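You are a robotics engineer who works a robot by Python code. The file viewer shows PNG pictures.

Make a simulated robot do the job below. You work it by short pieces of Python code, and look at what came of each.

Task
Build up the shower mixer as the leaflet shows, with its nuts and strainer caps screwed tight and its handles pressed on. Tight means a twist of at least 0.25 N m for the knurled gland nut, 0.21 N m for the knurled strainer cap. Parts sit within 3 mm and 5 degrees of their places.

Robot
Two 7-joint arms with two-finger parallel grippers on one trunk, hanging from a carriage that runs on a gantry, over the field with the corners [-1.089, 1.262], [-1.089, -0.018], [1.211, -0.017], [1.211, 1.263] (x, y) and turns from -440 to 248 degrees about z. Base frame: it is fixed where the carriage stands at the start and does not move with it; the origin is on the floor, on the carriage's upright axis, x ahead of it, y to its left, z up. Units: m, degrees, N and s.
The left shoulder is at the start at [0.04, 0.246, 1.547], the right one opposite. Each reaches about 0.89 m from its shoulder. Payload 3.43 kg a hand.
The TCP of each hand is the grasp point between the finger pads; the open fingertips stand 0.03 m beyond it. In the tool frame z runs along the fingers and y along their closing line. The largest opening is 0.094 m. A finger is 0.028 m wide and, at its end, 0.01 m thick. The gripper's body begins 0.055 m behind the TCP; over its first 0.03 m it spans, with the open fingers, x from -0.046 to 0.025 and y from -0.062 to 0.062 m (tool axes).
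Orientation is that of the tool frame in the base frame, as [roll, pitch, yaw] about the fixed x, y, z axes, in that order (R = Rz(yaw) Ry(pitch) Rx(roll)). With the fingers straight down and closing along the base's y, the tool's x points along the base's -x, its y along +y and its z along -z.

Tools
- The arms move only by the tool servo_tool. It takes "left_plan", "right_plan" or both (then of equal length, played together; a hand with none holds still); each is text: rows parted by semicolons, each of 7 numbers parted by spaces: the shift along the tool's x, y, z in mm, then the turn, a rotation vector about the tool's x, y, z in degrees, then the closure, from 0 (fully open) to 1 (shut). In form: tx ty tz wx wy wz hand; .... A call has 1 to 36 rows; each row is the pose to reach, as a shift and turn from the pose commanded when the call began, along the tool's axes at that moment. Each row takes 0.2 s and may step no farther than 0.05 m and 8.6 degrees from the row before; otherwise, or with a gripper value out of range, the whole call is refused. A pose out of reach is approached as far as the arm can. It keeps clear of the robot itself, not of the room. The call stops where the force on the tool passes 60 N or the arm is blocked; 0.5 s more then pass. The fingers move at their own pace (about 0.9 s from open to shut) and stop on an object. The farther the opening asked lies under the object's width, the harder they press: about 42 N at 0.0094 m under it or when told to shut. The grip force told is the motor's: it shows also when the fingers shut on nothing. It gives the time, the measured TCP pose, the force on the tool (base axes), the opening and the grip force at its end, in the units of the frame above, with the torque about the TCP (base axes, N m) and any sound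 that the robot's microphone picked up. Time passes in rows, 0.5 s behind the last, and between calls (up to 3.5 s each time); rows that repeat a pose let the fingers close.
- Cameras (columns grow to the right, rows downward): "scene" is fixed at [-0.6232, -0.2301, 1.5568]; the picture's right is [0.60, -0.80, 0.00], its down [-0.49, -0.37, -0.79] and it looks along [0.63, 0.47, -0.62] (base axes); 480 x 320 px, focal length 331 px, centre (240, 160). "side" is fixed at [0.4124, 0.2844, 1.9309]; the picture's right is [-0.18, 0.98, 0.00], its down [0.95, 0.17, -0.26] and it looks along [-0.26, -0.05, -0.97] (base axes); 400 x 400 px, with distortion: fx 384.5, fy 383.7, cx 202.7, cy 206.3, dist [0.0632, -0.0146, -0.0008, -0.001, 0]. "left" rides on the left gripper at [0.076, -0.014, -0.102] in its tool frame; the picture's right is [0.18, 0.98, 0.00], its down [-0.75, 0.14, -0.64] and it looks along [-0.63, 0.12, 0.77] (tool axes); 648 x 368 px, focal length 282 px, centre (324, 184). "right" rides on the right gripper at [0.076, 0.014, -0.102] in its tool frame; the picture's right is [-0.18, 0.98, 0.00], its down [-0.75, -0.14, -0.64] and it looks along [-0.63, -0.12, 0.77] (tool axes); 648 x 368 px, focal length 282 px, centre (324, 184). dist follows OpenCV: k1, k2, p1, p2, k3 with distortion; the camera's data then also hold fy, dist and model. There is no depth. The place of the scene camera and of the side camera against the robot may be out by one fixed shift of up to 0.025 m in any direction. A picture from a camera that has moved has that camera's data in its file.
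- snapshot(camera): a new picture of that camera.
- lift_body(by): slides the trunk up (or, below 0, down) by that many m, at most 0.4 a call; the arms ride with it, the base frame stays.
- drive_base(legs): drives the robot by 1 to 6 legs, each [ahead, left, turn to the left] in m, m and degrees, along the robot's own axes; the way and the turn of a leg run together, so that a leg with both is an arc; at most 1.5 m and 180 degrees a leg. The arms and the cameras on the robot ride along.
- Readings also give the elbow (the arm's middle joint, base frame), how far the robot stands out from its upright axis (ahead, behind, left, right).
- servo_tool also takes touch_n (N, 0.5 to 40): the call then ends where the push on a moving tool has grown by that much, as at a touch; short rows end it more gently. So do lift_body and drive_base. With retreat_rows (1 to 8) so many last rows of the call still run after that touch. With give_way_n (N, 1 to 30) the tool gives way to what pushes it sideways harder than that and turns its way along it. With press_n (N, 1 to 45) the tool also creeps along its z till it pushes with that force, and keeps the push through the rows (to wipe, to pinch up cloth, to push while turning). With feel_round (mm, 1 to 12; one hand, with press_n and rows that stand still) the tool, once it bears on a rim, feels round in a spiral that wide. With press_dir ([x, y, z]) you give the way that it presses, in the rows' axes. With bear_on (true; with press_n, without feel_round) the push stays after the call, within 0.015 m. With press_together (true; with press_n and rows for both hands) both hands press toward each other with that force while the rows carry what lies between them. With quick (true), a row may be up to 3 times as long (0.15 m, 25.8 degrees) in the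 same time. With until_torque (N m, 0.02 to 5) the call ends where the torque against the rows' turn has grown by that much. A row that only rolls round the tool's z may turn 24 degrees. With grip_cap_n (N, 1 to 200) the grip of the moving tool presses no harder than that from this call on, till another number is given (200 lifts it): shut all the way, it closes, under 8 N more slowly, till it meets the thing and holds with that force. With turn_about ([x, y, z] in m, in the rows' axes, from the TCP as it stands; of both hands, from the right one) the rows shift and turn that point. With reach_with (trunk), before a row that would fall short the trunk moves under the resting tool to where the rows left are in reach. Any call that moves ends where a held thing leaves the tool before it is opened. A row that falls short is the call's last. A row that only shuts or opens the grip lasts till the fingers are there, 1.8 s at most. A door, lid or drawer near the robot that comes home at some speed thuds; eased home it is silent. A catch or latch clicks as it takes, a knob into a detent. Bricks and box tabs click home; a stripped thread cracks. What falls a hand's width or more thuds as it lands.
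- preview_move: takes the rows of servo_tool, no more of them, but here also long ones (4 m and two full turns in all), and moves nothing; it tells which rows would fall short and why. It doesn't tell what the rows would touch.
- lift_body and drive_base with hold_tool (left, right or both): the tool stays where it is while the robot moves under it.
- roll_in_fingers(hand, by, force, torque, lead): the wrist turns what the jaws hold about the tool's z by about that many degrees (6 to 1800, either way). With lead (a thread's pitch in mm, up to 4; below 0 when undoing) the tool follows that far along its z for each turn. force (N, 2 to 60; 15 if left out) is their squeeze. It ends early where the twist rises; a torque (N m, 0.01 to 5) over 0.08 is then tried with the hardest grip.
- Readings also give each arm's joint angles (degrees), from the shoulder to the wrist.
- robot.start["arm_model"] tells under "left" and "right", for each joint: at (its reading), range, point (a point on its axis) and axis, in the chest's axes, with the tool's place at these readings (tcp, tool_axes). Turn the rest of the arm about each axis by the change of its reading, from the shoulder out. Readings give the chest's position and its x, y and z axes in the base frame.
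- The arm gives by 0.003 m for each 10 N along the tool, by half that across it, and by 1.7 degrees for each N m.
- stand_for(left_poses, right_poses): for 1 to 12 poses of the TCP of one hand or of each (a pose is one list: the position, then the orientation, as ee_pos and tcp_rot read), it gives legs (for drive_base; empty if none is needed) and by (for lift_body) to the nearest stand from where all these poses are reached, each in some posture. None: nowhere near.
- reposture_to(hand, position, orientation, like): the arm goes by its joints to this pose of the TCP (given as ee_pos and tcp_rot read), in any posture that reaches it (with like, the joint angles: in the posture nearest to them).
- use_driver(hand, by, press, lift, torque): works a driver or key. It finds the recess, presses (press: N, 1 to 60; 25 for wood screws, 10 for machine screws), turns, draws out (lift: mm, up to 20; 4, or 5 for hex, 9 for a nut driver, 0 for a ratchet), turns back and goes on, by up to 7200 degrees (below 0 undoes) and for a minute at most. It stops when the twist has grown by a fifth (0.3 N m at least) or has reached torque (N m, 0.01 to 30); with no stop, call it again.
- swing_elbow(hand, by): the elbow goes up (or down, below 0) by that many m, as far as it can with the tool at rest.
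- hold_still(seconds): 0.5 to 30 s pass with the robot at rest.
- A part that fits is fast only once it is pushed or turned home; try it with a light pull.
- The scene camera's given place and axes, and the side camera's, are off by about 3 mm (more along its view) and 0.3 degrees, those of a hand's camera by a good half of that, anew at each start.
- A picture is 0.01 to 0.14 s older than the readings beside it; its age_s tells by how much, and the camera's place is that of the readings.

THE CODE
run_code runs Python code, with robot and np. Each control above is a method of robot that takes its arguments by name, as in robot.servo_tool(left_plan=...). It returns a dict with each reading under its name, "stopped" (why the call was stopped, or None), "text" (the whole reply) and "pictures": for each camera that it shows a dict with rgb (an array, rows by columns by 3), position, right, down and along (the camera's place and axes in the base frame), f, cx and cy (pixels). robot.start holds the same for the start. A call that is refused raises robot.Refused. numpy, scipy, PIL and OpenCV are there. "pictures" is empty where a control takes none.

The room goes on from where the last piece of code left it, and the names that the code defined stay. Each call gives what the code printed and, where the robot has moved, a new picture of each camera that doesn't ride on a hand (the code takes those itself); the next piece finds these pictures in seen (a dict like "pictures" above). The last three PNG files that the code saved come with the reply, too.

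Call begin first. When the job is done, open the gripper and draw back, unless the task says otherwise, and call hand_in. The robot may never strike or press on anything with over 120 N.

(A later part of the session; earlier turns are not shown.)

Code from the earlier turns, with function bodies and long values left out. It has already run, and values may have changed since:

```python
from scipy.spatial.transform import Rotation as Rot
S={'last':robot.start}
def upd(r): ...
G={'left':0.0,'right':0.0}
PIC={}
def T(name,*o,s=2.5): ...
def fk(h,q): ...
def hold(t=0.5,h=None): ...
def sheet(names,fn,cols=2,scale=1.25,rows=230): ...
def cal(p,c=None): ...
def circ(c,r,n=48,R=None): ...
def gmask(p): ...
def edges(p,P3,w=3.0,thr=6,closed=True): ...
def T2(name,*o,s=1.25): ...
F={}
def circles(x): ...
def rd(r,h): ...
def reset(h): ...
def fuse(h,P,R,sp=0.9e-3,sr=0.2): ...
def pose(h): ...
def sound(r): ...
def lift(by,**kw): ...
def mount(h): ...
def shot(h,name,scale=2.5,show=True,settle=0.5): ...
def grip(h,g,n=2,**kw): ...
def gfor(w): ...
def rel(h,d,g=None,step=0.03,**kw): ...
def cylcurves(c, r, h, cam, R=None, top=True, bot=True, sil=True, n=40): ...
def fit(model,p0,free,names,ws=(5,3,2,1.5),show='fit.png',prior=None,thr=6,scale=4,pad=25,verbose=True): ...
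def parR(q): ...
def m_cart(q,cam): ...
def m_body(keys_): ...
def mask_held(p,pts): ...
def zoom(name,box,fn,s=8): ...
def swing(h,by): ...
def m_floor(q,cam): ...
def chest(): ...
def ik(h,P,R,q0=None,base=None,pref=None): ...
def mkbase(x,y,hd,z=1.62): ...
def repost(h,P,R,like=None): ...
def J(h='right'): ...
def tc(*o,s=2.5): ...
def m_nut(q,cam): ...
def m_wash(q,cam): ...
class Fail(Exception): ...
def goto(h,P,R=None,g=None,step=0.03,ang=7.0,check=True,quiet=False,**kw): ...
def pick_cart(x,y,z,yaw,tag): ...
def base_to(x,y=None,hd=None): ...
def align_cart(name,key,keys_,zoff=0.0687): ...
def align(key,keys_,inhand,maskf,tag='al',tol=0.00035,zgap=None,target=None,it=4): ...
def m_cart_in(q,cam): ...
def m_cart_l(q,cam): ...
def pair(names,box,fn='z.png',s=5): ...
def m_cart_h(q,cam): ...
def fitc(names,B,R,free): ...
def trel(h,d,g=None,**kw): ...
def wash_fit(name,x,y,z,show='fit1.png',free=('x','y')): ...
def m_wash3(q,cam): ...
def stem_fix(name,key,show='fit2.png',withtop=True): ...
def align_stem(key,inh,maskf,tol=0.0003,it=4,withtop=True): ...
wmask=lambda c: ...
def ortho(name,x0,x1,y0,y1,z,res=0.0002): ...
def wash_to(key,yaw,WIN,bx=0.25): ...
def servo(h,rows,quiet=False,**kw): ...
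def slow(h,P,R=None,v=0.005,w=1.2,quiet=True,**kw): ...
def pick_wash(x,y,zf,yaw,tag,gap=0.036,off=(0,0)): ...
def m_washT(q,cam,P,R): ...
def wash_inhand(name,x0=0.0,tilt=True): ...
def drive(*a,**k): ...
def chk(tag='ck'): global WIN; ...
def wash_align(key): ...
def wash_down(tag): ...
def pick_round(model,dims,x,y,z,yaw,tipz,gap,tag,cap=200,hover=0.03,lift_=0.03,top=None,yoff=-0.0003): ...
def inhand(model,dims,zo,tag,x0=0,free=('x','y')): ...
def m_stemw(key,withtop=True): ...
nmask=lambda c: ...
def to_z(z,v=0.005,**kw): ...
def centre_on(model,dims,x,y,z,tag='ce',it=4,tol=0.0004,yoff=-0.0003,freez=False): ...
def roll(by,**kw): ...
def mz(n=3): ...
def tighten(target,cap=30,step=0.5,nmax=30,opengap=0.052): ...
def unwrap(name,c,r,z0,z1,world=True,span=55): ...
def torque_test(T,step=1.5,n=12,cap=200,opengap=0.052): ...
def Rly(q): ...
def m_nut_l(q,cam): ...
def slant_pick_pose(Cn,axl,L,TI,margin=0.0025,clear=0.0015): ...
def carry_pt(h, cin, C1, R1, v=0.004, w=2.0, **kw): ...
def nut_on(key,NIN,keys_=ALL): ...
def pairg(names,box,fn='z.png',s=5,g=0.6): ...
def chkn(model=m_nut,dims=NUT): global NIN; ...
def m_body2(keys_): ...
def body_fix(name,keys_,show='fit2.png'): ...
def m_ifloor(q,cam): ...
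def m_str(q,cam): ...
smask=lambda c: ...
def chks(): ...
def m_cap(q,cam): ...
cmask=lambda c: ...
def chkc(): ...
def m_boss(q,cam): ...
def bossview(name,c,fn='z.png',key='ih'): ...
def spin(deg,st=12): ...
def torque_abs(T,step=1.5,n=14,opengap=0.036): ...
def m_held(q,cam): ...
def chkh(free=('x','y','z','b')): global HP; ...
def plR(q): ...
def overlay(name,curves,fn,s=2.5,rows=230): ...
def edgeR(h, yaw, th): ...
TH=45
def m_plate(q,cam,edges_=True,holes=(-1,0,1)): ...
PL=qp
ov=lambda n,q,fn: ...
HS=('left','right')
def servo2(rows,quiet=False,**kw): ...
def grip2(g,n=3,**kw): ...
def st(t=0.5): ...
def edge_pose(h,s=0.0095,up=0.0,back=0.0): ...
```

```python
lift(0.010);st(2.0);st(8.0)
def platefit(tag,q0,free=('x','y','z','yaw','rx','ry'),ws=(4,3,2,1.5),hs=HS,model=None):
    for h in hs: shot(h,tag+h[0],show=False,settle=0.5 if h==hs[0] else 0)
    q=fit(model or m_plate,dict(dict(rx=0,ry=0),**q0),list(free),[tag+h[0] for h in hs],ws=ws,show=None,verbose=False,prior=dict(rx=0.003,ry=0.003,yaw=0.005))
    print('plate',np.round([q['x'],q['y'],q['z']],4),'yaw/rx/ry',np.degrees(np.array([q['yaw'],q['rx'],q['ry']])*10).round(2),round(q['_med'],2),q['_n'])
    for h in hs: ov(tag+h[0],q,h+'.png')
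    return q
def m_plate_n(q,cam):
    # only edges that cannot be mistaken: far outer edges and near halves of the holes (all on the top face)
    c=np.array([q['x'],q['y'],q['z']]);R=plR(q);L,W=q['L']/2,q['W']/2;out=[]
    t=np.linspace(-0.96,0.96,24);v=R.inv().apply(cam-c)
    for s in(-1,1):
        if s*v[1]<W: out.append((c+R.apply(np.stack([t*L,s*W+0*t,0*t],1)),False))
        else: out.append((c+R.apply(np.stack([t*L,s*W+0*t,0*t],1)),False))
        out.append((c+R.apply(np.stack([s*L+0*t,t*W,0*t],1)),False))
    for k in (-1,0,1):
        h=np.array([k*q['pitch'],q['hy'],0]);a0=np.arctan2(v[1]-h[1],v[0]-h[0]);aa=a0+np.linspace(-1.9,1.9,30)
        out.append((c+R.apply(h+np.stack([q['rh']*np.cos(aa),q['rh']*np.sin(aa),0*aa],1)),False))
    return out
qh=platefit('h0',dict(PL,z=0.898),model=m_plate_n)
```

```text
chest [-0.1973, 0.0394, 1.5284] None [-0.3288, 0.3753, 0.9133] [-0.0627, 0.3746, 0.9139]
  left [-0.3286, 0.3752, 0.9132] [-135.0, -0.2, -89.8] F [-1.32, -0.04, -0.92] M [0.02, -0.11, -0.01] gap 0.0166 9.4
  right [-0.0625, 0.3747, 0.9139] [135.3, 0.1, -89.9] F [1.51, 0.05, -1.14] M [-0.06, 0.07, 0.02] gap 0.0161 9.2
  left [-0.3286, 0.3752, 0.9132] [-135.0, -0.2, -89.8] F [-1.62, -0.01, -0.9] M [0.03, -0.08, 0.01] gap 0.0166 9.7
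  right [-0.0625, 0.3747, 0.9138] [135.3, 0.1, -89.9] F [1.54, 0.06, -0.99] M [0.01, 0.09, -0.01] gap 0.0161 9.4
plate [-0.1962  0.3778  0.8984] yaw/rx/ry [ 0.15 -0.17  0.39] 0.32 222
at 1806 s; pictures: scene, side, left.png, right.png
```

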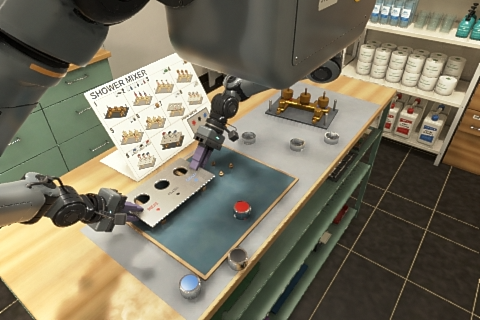

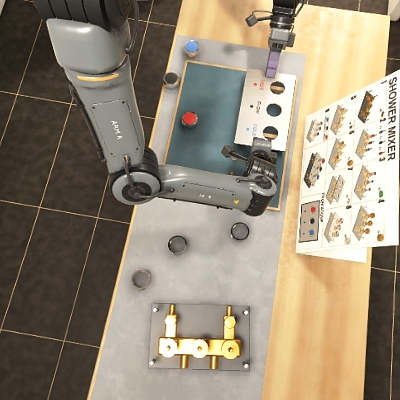

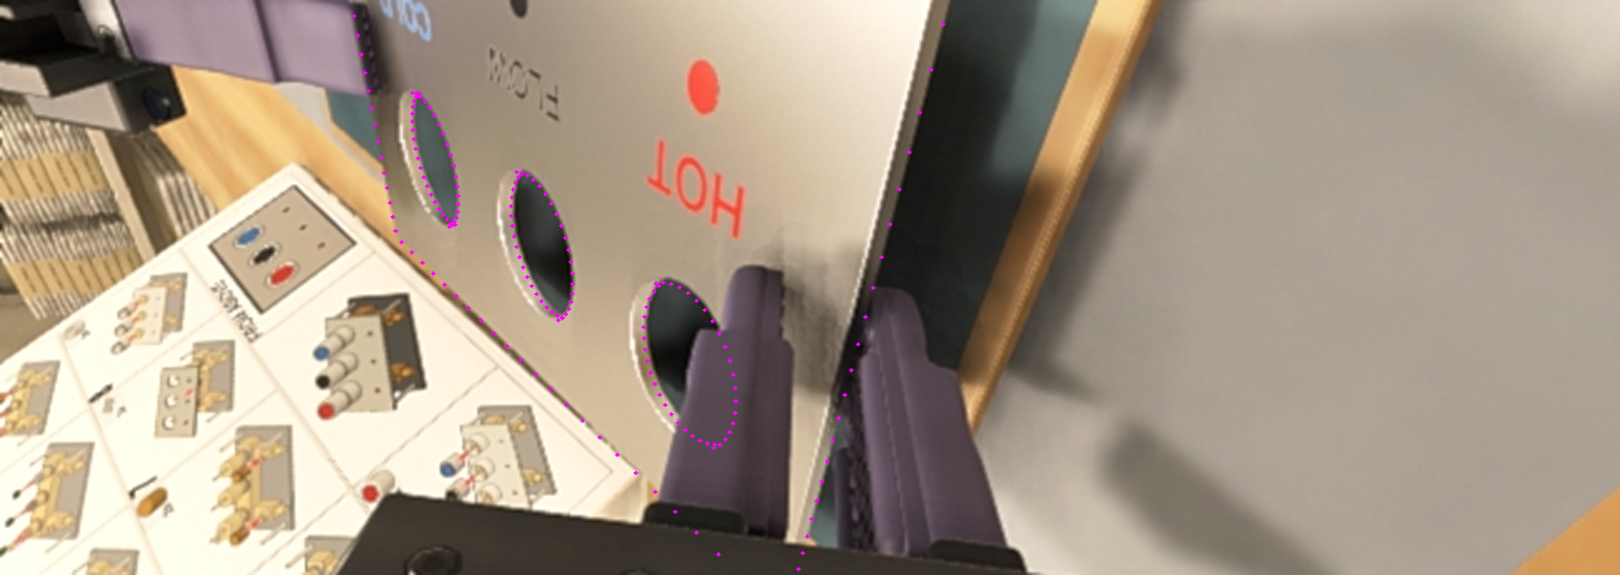

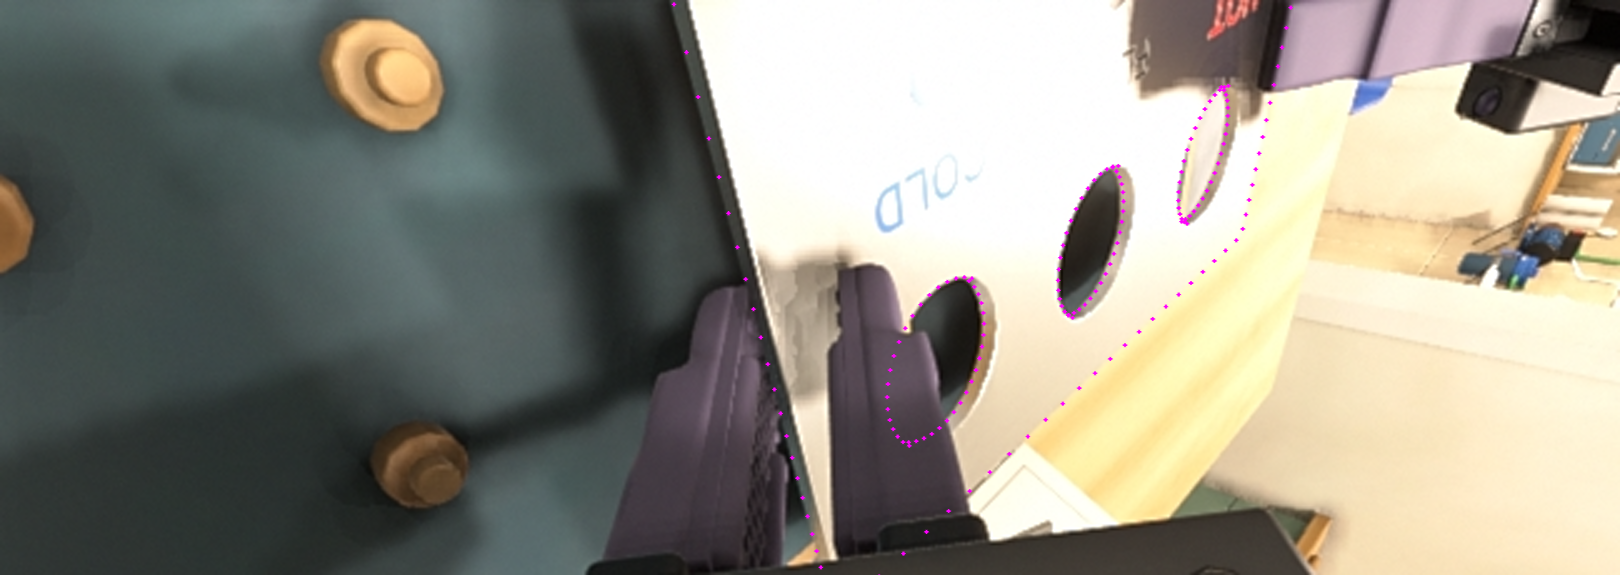

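```python
def okgrip():
    r=st(0.5)
    if min(r['left_finger_gap'],r['right_finger_gap'])<0.0148: raise Fail('grip changed')
lift(0.02);okgrip()
drive(dx=0.06,dy=-0.02);okgrip()
drive(dx=0.10,dy=-0.02);okgrip()
drive(dx=0.12);okgrip()
def plate_guess():
    Pl,Pr=pose('left')[0],pose('right')[0];d=Pr-Pl;yw=np.arctan2(d[1],d[0])
    return (Pl+Pr)/2+Rot.from_euler('z',yw).apply(POFF),yw
POFF=np.array([-0.0006,0.0028,-0.0152])
c,yw=plate_guess();print(c,np.degrees(yw))
qh=platefit('h1',dict(PL,x=c[0],y=c[1],z=c[2],yaw=yw/10),model=m_plate_n)
```

```text
chest [-0.1984, 0.0397, 1.5486] None [-0.3286, 0.3752, 0.933] [-0.0625, 0.3752, 0.9338]
  left [-0.3287, 0.3753, 0.9331] [-135.0, -0.2, -89.8] F [-1.2, 0.04, -0.68] M [0.01, -0.1, 0.01] gap 0.0165 8.5
  right [-0.0626, 0.3753, 0.9338] [135.2, 0.1, -89.9] F [1.26, -0.02, -0.74] M [-0.06, 0.09, 0.02] gap 0.016 8.6
base [-0.1396, 0.0193, 90.1] None [-0.2701, 0.3548, 0.9338] [-0.0019, 0.3559, 0.9322]
  left [-0.27, 0.3547, 0.9339] [-135.0, -0.2, -89.8] F [-1.15, -0.34, -1.03] M [0.03, -0.09, -0.02] gap 0.0165 9.4
  right [-0.0018, 0.3558, 0.9322] [135.2, 0.1, -89.9] F [1.53, 0.45, -1.6] M [0.01, 0.1, 0.0] gap 0.0161 8.0
base [-0.0407, 0.0022, 89.8] None [-0.1717, 0.3347, 0.9343] [0.0973, 0.3341, 0.9335]
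  left [-0.1705, 0.3347, 0.934] [-135.0, -0.3, -89.9] F [-1.5, 0.01, -0.91] M [0.03, -0.12, 0.01] gap 0.016 8.5
  right [0.0966, 0.3351, 0.9341] [135.2, 0.1, -90.0] F [1.64, -0.16, -1.02] M [-0.03, 0.07, 0.04] gap 0.0161 8.4
base [0.0789, 0.0013, 89.9] None [-0.0502, 0.3358, 0.9333] [0.2169, 0.3363, 0.9328]
  left [-0.0501, 0.3358, 0.933] [-135.0, -0.2, -90.0] F [-1.34, -0.07, -0.92] M [0.04, -0.1, -0.01] gap 0.016 8.5
  right [0.217, 0.3357, 0.9337] [135.2, 0.1, -90.0] F [1.58, -0.03, -0.98] M [-0.01, 0.1, -0.02] gap 0.0161 8.2
[0.0827 0.3388 0.9178] 0.1072551714478043
plate [0.083  0.338  0.9174] yaw/rx/ry [ 0.19 -0.33  0.23] 0.18 227
at 1814 s; pictures: scene, side, left.png, right.png
```

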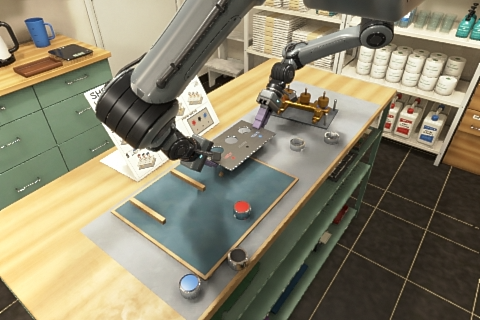

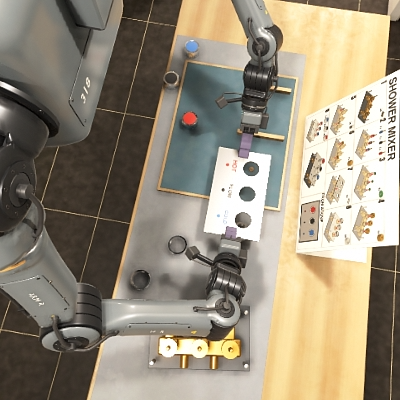

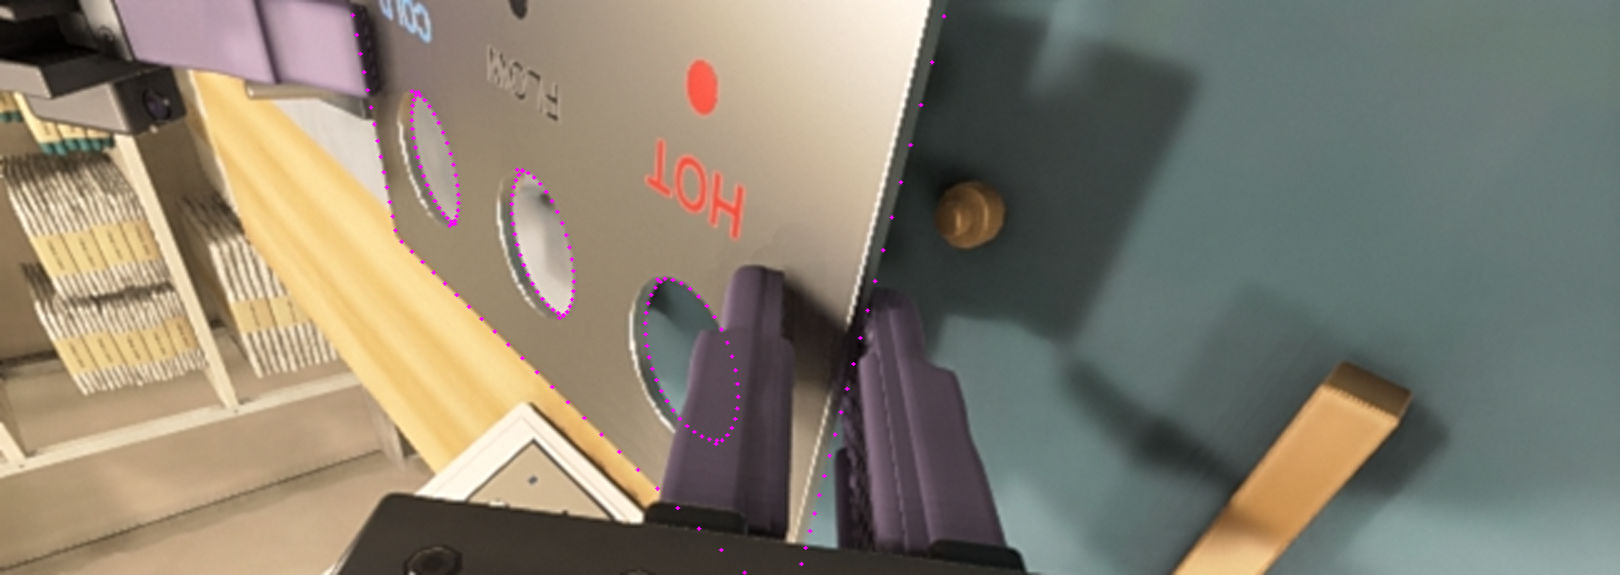

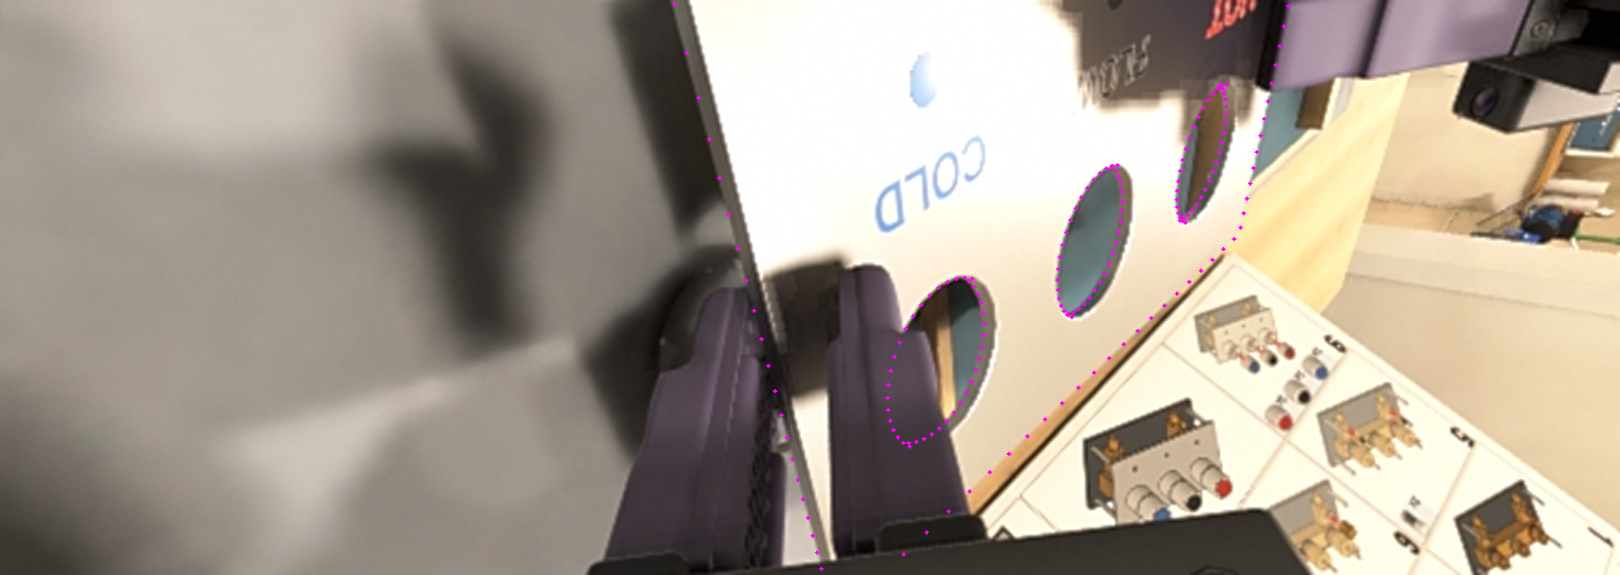

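```python
lift(0.071);okgrip()
cp,C=chest();b=S['last']['robot x, y, heading']
pts={}
for h in HS:
    P,Rm,pt,ax=fk(h,S['last'][h+'_joint angles']);ch=np.vstack([pt,P]);pts[h]=np.vstack([np.linspace(ch[i],ch[i+1],8) for i in range(7)])
    print(h,(ch@C.T+cp).round(3))
c,yw=plate_guess();cb=C.T@(c-cp);print(cb)
leaf=np.array([[x,0.5+0.145*f,0.86+0.255*f] for x in np.linspace(-0.2,0.217,20) for f in np.linspace(0,1,20)])
CT=F['bm'][:2]-0.0249*np.array([np.cos(np.radians(8.84)),np.sin(np.radians(8.84))]);print(CT)
def base_for(cxy,hd): return np.array(cxy)-Rot.from_euler('z',hd,degrees=True).apply(cb)[:2]
path=[((0.28,0.335),90),((0.42,0.335),88),((0.47,0.32),70),((0.473,0.305),50),((0.473,0.305),30),(CT,8.84)]
for cxy,hd in path:
    bb=base_for(cxy,hd);W=Rot.from_euler('z',hd,degrees=True).apply(pts['left'])+[bb[0],bb[1],cp[2]]
    print(hd,bb.round(3),'leaflet',np.linalg.norm(W[:,None]-leaf[None],axis=2).min().round(3),'cam',np.hypot(bb[0]-0.412,bb[1]-0.284).round(3))
```

```text
chest [0.079, -0.0008, 1.6196] None [-0.0494, 0.3352, 1.0053] [0.218, 0.3358, 1.0047]
  left [-0.0493, 0.3355, 1.0054] [-134.9, -0.2, -90.0] F [-0.6, -0.15, -0.56] M [0.01, -0.13, 0.0] gap 0.0159 8.2
  right [0.2181, 0.336, 1.0047] [135.2, 0.1, -90.0] F [0.43, 0.2, -1.08] M [0.0, 0.1, -0.01] gap 0.016 7.7
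left [[-0.094  0.04   1.62 ]
 [-0.167  0.04   1.62 ]
 [-0.236  0.072  1.552]
 [-0.375  0.164  1.381]
 [-0.233  0.333  1.201]
 [-0.186  0.336  1.138]
 [-0.147  0.336  1.1  ]
 [-0.051  0.335  1.004]]
right [[0.252 0.039 1.62 ]
 [0.325 0.039 1.62 ]
 [0.368 0.043 1.527]
 [0.457 0.081 1.309]
 [0.416 0.331 1.179]
 [0.349 0.336 1.139]
 [0.311 0.336 1.1  ]
 [0.215 0.336 1.004]]
[ 0.3391 -0.0038 -0.6298]
[0.4728 0.3034]
90 [ 0.276 -0.004] leaflet 0.218 cam 0.318
88 [ 0.404 -0.004] leaflet 0.224 cam 0.288
70 [0.35  0.003] leaflet 0.212 cam 0.288
50 [0.252 0.048] leaflet 0.165 cam 0.285
30 [0.177 0.139] leaflet 0.142 cam 0.276
8.84 [0.137 0.255] leaflet 0.201 cam 0.276
at 1816 s; pictures: scene, side
```

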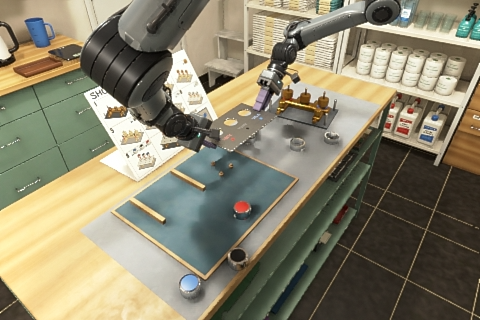

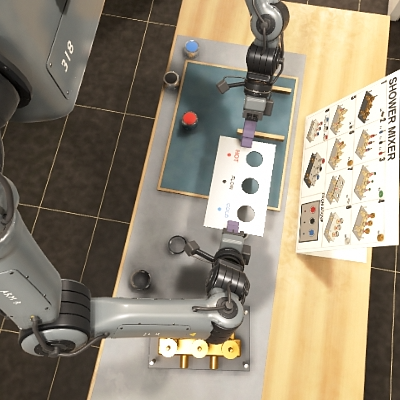

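```python
def move2(dl,dr=None,step=0.002,quiet=True,**kw):
    dr=dl if dr is None else dr;n=int(max(1,np.ceil(max(np.linalg.norm(dl),np.linalg.norm(dr))/step)))
    rows={h:[list(pose(h)[1].inv().apply(np.array(d,float))*1000*k/n)+[0,0,0,G[h]] for k in range(1,n+1)] for h,d in (('left',dl),('right',dr))}
    return servo2(rows,quiet=quiet,**kw)
move2([0.0006,0,0],[-0.0006,0,0]);okgrip()
drive(dx=0.16);okgrip()
drive(dx=0.17);okgrip()
def arc(turn,ahead=0,left=0):
    r=upd(robot.drive_base(legs=[[ahead,left+cb[0]*np.radians(-turn),turn]]));reset('left');reset('right');sound(r)
    c,yw=plate_guess();print('base',r['robot x, y, heading'],r['stopped'],'plate',c,np.degrees(yw).round(1))
    if r['stopped']: raise Fail(r['stopped'])
arc(-15);okgrip()
```

```text
left [-0.0512, 0.3354, 1.0042] [-135.0, -0.2, -90.0] F [-1.98, -0.2, -0.47] M [0.03, -0.11, -0.02] gap 0.0159 7.9
  right [0.2166, 0.3356, 1.0052] [135.3, 0.1, -90.0] F [2.38, -0.28, -1.27] M [-0.03, 0.09, -0.03] gap 0.016 7.3
base [0.2369, 0.0003, 89.8] None [0.1063, 0.3354, 1.0064] [0.3745, 0.3347, 1.0043]
  left [0.1067, 0.3353, 1.0064] [-135.0, -0.2, -90.0] F [-1.34, -0.17, -0.79] M [0.0, -0.08, -0.05] gap 0.0159 8.4
  right [0.3749, 0.3347, 1.0041] [135.3, 0.0, -90.1] F [1.45, 0.68, -1.01] M [-0.03, 0.07, -0.04] gap 0.016 7.8
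base [0.404, -0.0012, 89.9] None [0.2739, 0.3351, 1.0042] [0.5411, 0.3339, 1.0051]
  left [0.2744, 0.3351, 1.0042] [-134.9, -0.2, -90.2] F [-0.81, 0.17, -0.59] M [0.0, -0.1, -0.02] gap 0.0159 7.4
  right [0.5416, 0.3338, 1.005] [135.3, 0.0, -90.1] F [0.45, 0.11, -0.91] M [-0.01, 0.07, -0.01] gap 0.0159 7.0
base [0.3151, 0.0102, 75.0] None plate [0.4062 0.3371 0.9892] -14.6
  left [0.2767, 0.3679, 1.0046] [-135.0, -0.2, -105.0] F [-1.57, 0.0, -1.18] M [0.0, -0.06, -0.04] gap 0.0159 7.5
  right [0.535, 0.3004, 1.0042] [135.3, 0.0, -105.1] F [1.09, 0.12, -0.9] M [-0.03, 0.06, -0.03] gap 0.0154 7.1
at 1824 s; pictures: scene, side
```

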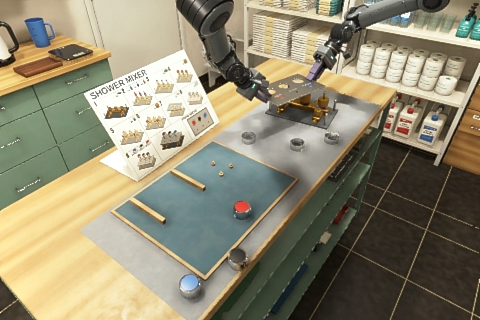

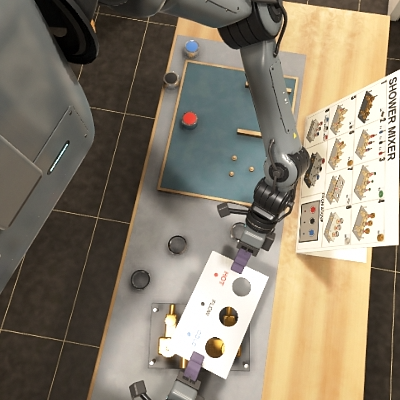

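```python
def okgrip():
    r=st(0.5)
    if min(r['left_finger_gap'],r['right_finger_gap'])<0.0138 or min(r['left_gripper_force'],r['right_gripper_force'])<2.5: raise Fail('grip changed')
drive(dx=0.066,dy=-0.015);okgrip()
arc(-22);okgrip()
arc(-22);okgrip()
c,yw=plate_guess();arc(-81.16-np.degrees(yw));okgrip()
c,yw=plate_guess();drive(dx=CT[0]-c[0],dy=CT[1]-c[1]);okgrip()
c,yw=plate_guess();print(c,np.degrees(yw))
qh=platefit('h2',dict(PL,x=c[0],y=c[1],z=c[2],yaw=yw/10),model=m_plate_n)
```

```text
base [0.3868, -0.0047, 74.9] None [0.3431, 0.3529, 1.0045] [0.6026, 0.2841, 1.003]
  left [0.3432, 0.3529, 1.0045] [-135.0, -0.1, -105.1] F [-1.11, 0.34, -0.83] M [0.02, -0.08, -0.02] gap 0.0158 7.4
  right [0.6026, 0.2841, 1.003] [135.2, 0.0, -105.1] F [0.84, 0.09, -1.32] M [0.02, 0.08, 0.01] gap 0.0154 7.0
base [0.2657, 0.0536, 52.7] None plate [0.4706 0.3214 0.9896] -37.5
  left [0.3628, 0.4004, 1.0049] [-134.9, -0.1, -127.1] F [-0.79, 0.32, -0.83] M [-0.02, -0.08, -0.04] gap 0.0157 7.0
  right [0.5751, 0.2373, 1.0048] [135.4, 0.0, -127.2] F [1.2, -0.8, -1.24] M [0.04, 0.05, -0.06] gap 0.0153 6.4
base [0.178, 0.1481, 31.0] None plate [0.469  0.3216 0.9895] -58.6
  left [0.3962, 0.4351, 1.0055] [-134.9, -0.2, -148.9] F [-0.54, 1.12, -0.92] M [-0.05, -0.04, -0.05] gap 0.0159 6.1
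  right [0.5369, 0.2047, 1.0038] [135.3, 0.1, -148.9] F [0.43, -0.59, -1.28] M [0.03, 0.01, -0.01] gap 0.0154 6.1
base [0.1333, 0.2688, 7.7] None plate [0.4694 0.3179 0.9894] -82.0
  left [0.4481, 0.4501, 1.0048] [-135.1, -0.1, -172.0] F [-0.56, 0.99, -0.74] M [-0.06, -0.04, -0.04] gap 0.0155 5.4
  right [0.4852, 0.1843, 1.0042] [135.3, -0.1, -172.1] F [0.17, -1.5, -0.79] M [0.03, -0.01, -0.05] gap 0.0153 5.4
base [0.1318, 0.2611, 7.7] None [0.4509, 0.4369, 1.0057] [0.4867, 0.1704, 1.0046]
  left [0.4509, 0.4371, 1.0057] [-135.1, -0.1, -172.0] F [-0.22, 1.69, -1.26] M [-0.01, -0.05, -0.01] gap 0.0155 5.7
  right [0.4867, 0.1706, 1.0046] [135.3, -0.1, -172.1] F [0.42, -1.11, -0.7] M [0.03, -0.01, -0.03] gap 0.0153 5.3
[0.4715 0.3046 0.9899] -82.34903384646088
plate [0.4717 0.3033 0.9888] yaw/rx/ry [-81.65  -0.39   0.12] 0.3 228
at 1834 s; pictures: scene, side, left.png, right.png
```

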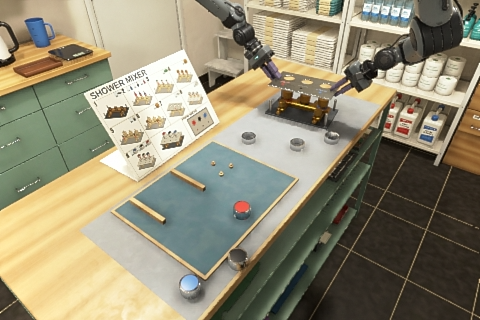

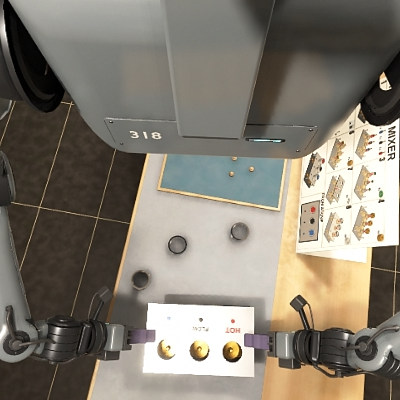

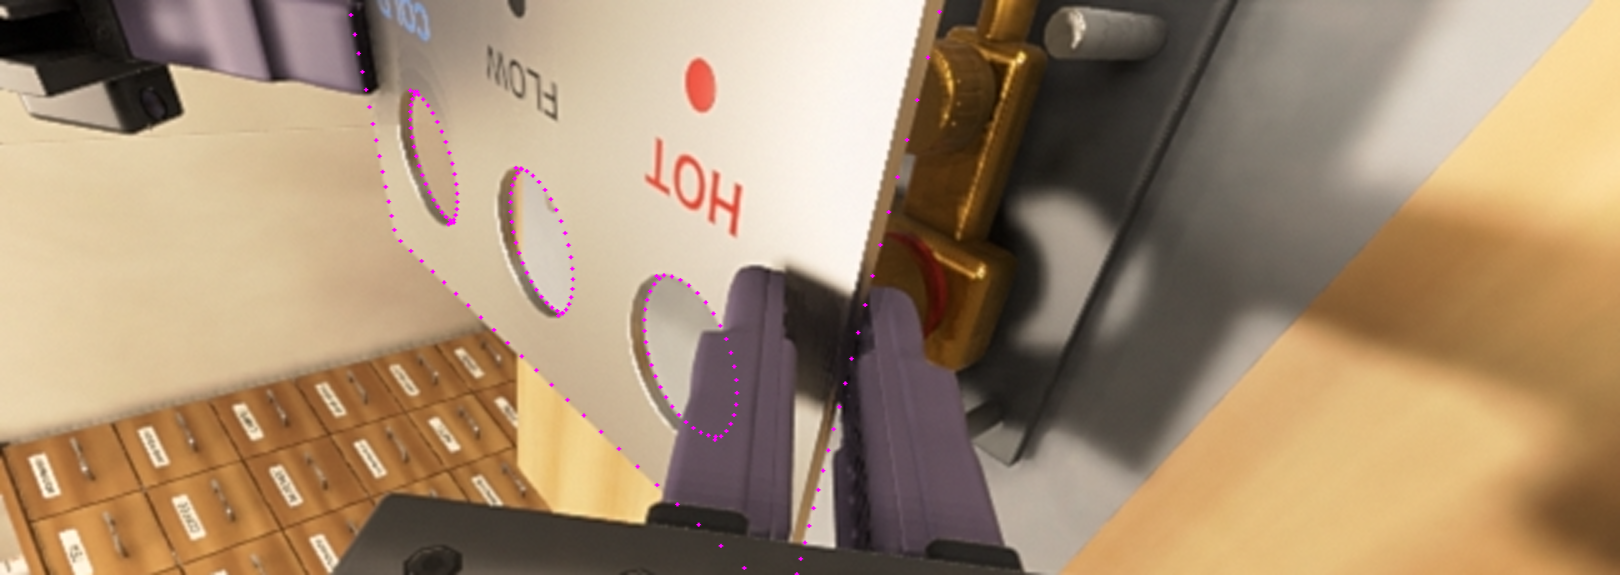

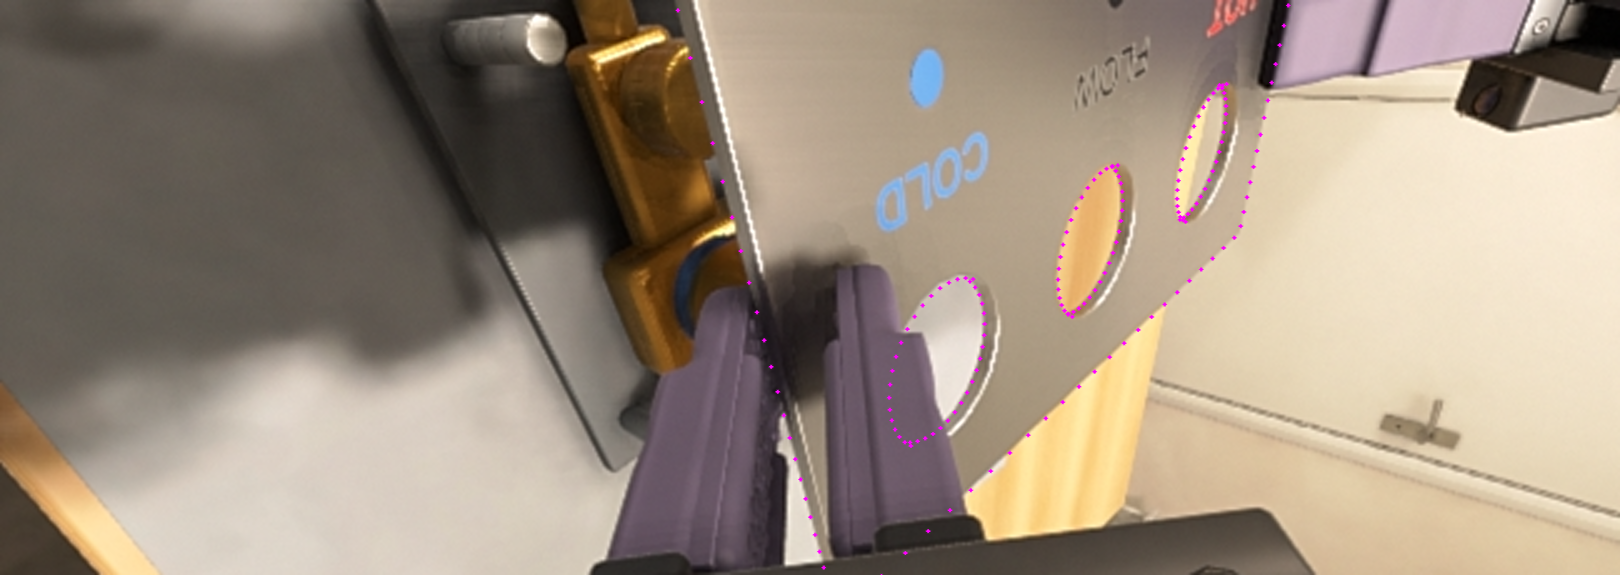

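```python
def adjust(dxy,dyaw_deg,dz=0):
    c,yw=plate_guess();Rz=Rot.from_euler('z',dyaw_deg,degrees=True);rows={}
    for h in HS:
        P,R=pose(h);P1=c+Rz.apply(P-c)+[dxy[0],dxy[1],dz];d=R.inv().apply(P1-P)*1000;w=(R.inv()*Rz*R).as_rotvec(degrees=True)
        rows[h]=[list(d*k/3)+list(w*k/3)+[G[h]] for k in (1,2,3)]
    return servo2(rows,quiet=True)
adjust(CT-np.array([qh['x'],qh['y']]),-81.16-np.degrees(qh['yaw']*10))
lift(-0.03,touch_n=3);okgrip()
lift(-0.018,touch_n=3);okgrip()
c,yw=plate_guess()
qh=platefit('h3',dict(PL,x=c[0],y=c[1],z=c[2]-0.001,yaw=np.radians(-81.16)/10),model=m_plate_n)
def mixcurves(cam,D=np.zeros(3)):
    out=[]
    for k in ('nc','nm','nh'):
        out+= [(circ(F[k]+D,0.021,36),True)]+cylcurves(F[k]+D,0.004,0.0293,cam,bot=False,n=16)
    for k in ('p1','p4'): out.append((circ(F[k]+D,0.0046,12),True))
    return out
for h in HS: overlay('h3'+h[0],mixcurves(cal(PIC['h3'+h[0]])['position']),h+'.png')
```

```text
>> stopped: the force on the tool changed by as much as was asked; the commanded pose is now the measured one
chest [0.1364, 0.2599, 1.5938] the force on the tool changed by as much as was asked; the commanded pose is now the measured one [0.4493, 0.4388, 0.9754] [0.4895, 0.1709, 0.9758]
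  left [0.449, 0.4379, 0.9756] [-134.8, -0.2, -171.3] F [-0.34, 4.14, -0.53] M [0.07, 0.02, -0.03] gap 0.0136 2.3
  right [0.4898, 0.1684, 0.9759] [135.3, -0.1, -171.4] F [0.4, -4.65, -0.75] M [-0.04, 0.03, 0.06] gap 0.0147 2.4
Traceback (most recent call last):
  File "code184", line 8, in <module>
    lift(-0.03,touch_n=3);okgrip()
                          ~~~~~~^^
  File "code183", line 3, in okgrip
    if min(r['left_finger_gap'],r['right_finger_gap'])<0.0138 or min(r['left_gripper_force'],r['right_gripper_force'])<2.5: raise Fail('grip changed')
                                                                                                                            ^^^^^^^^^^^^^^^^^^^^^^^^^^
Fail: grip changed
at 1838 s; pictures: scene, side
```

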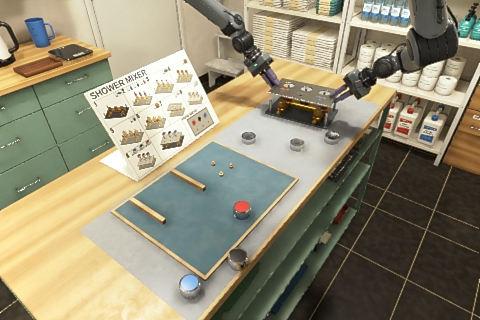

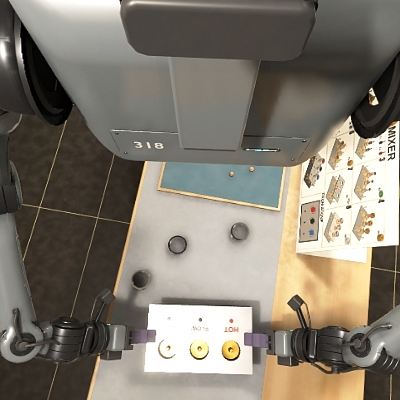

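```python
st(1.0)
c,yw=plate_guess()
qh=platefit('h3',dict(PL,x=c[0],y=c[1],z=c[2]-0.001,yaw=np.radians(-81.16)/10),model=m_plate_n)
def mixcurves(cam,D=np.zeros(3)):
    out=[]
    for k in ('nc','nm','nh'):
        out+= [(circ(F[k]+D,0.021,36),True)]+cylcurves(F[k]+D,0.004,0.0293,cam,bot=False,n=16)
    for k in ('p1','p4'): out.append((circ(F[k]+D,0.0046,12),True))
    return out
for h in HS:
    cam=cal(PIC['h3'+h[0]])['position'];overlay('h3'+h[0],m_plate_n(qh,cam)+mixcurves(cam)[-2:],h+'.png')
```

```text
left [0.449, 0.4378, 0.9756] [-134.9, -0.2, -171.2] F [-0.22, 3.13, -0.87] M [0.1, 0.02, -0.03] gap 0.0136 2.1
  right [0.4898, 0.1685, 0.9759] [135.3, -0.1, -171.4] F [0.36, -3.29, -0.26] M [0.0, 0.0, 0.0] gap 0.0147 2.7
plate [0.4721 0.3036 0.9588] yaw/rx/ry [-81.17  -0.28  -0.11] 0.22 235
at 1840 s; pictures: scene, side, left.png, right.png
```

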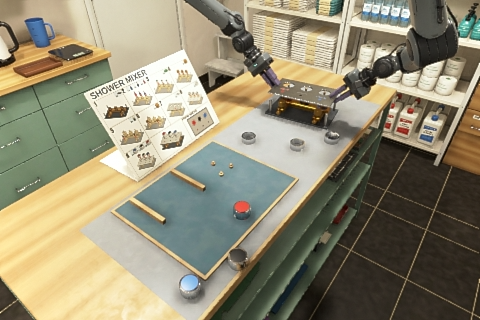

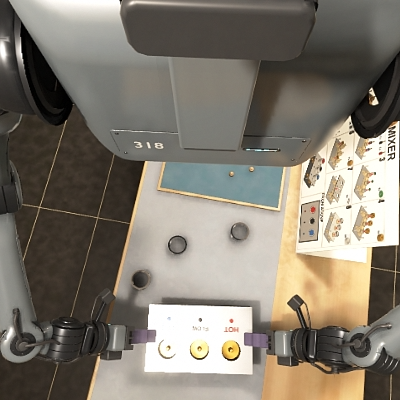

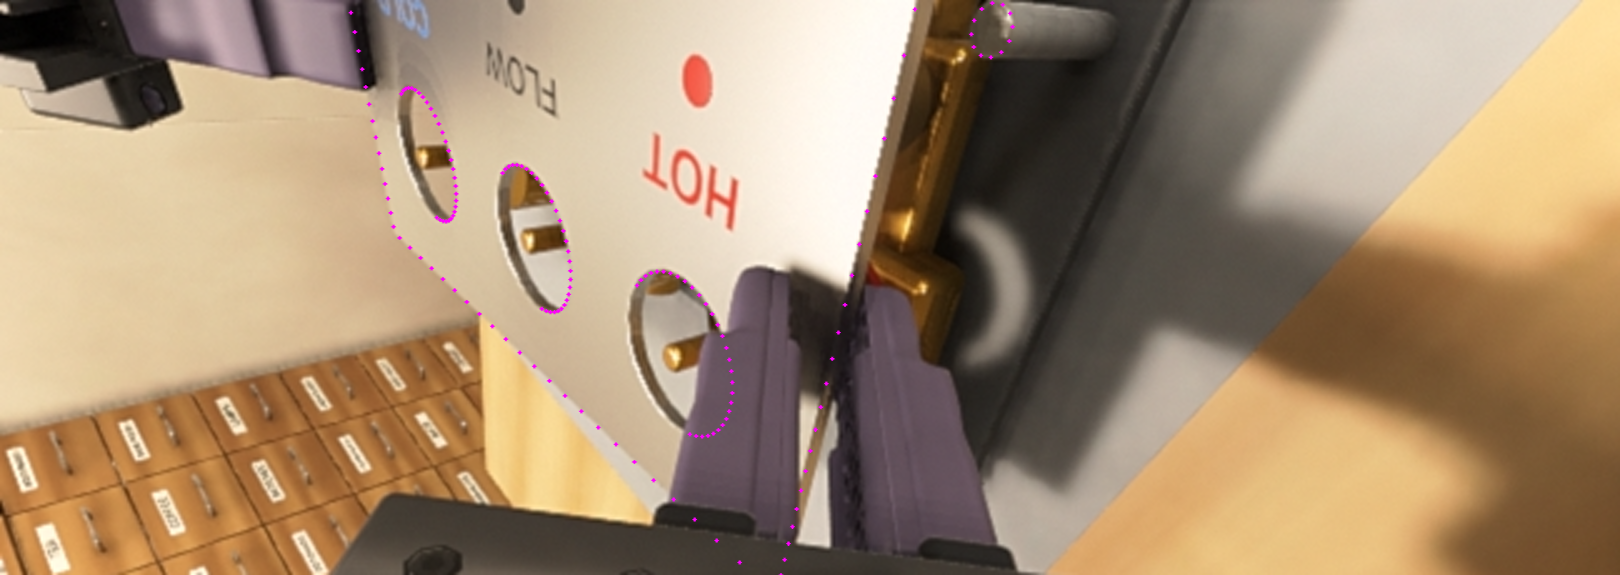

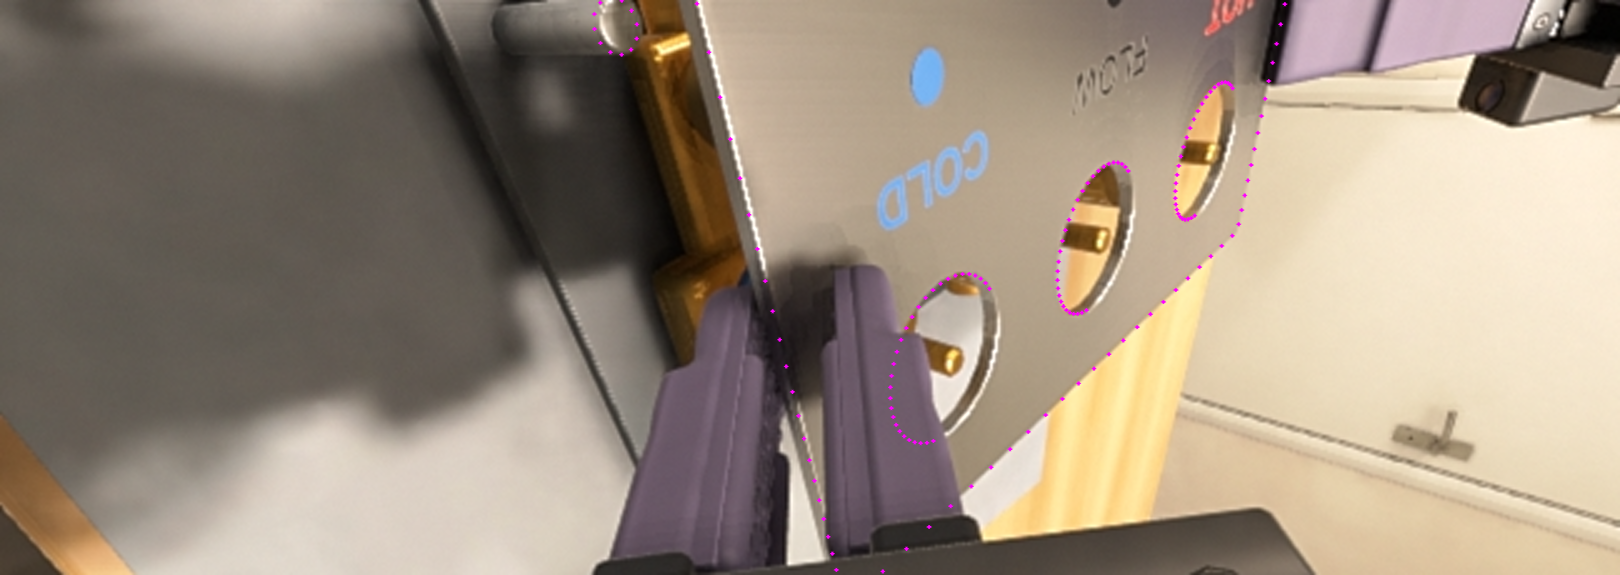

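```python
lift(-0.020);st(0.5)
c,yw=plate_guess()
qh=platefit('h4',dict(PL,x=qh['x'],y=qh['y'],z=qh['z']-0.02,yaw=np.radians(-81.16)/10),model=m_plate_n)
def m_stems(q,cam):
    D=np.array([q['dx'],q['dy'],q['dz']]);out=[];c=F['nm']
    for k in ('nc','nm','nh'):
        b=c+Rot.from_euler('z',q['a']*10).apply(F[k]-c)+D
        out+=cylcurves(b+[0,0,0.008],0.004,0.0213,cam,bot=False,n=16)
    return out
qs=fit(m_stems,dict(dx=0,dy=0,dz=0,a=0),['dx','dy','dz','a'],['h4l','h4r'],ws=(3,2,1.5),show='fit.png')
print('need',(CT+[qs['dx'],qs['dy']]-[qh['x'],qh['y']])*1000,-81.16+np.degrees(qs['a']*10)-np.degrees(qh['yaw']*10))
zoom('h4l',(140,15,310,185),'left.png',6);zoom('h4r',(338,15,508,185),'right.png',6)
```

```text
chest [0.1349, 0.2596, 1.5749] None [0.4494, 0.4383, 0.9551] [0.4897, 0.1705, 0.9543]
  left [0.4493, 0.4382, 0.955] [-134.8, -0.2, -171.3] F [-0.03, 3.13, -1.16] M [0.06, 0.0, -0.05] gap 0.0137 1.5
  right [0.4898, 0.1704, 0.9543] [135.3, 0.0, -171.5] F [0.24, -2.63, -0.21] M [-0.03, 0.0, 0.0] gap 0.0147 3.3
plate [0.4723 0.3033 0.9384] yaw/rx/ry [-81.04  -0.43  -0.04] 0.23 229
{'dx': -0.0007, 'dy': 0.0006, 'dz': -0.0012, 'a': 0.0001, '_med': 0.3853, '_n': 208.0}
need [-0.2343  0.669 ] -0.05184246348051147
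at 1842 s; pictures: scene, side, fit.png, left.png, right.png
```

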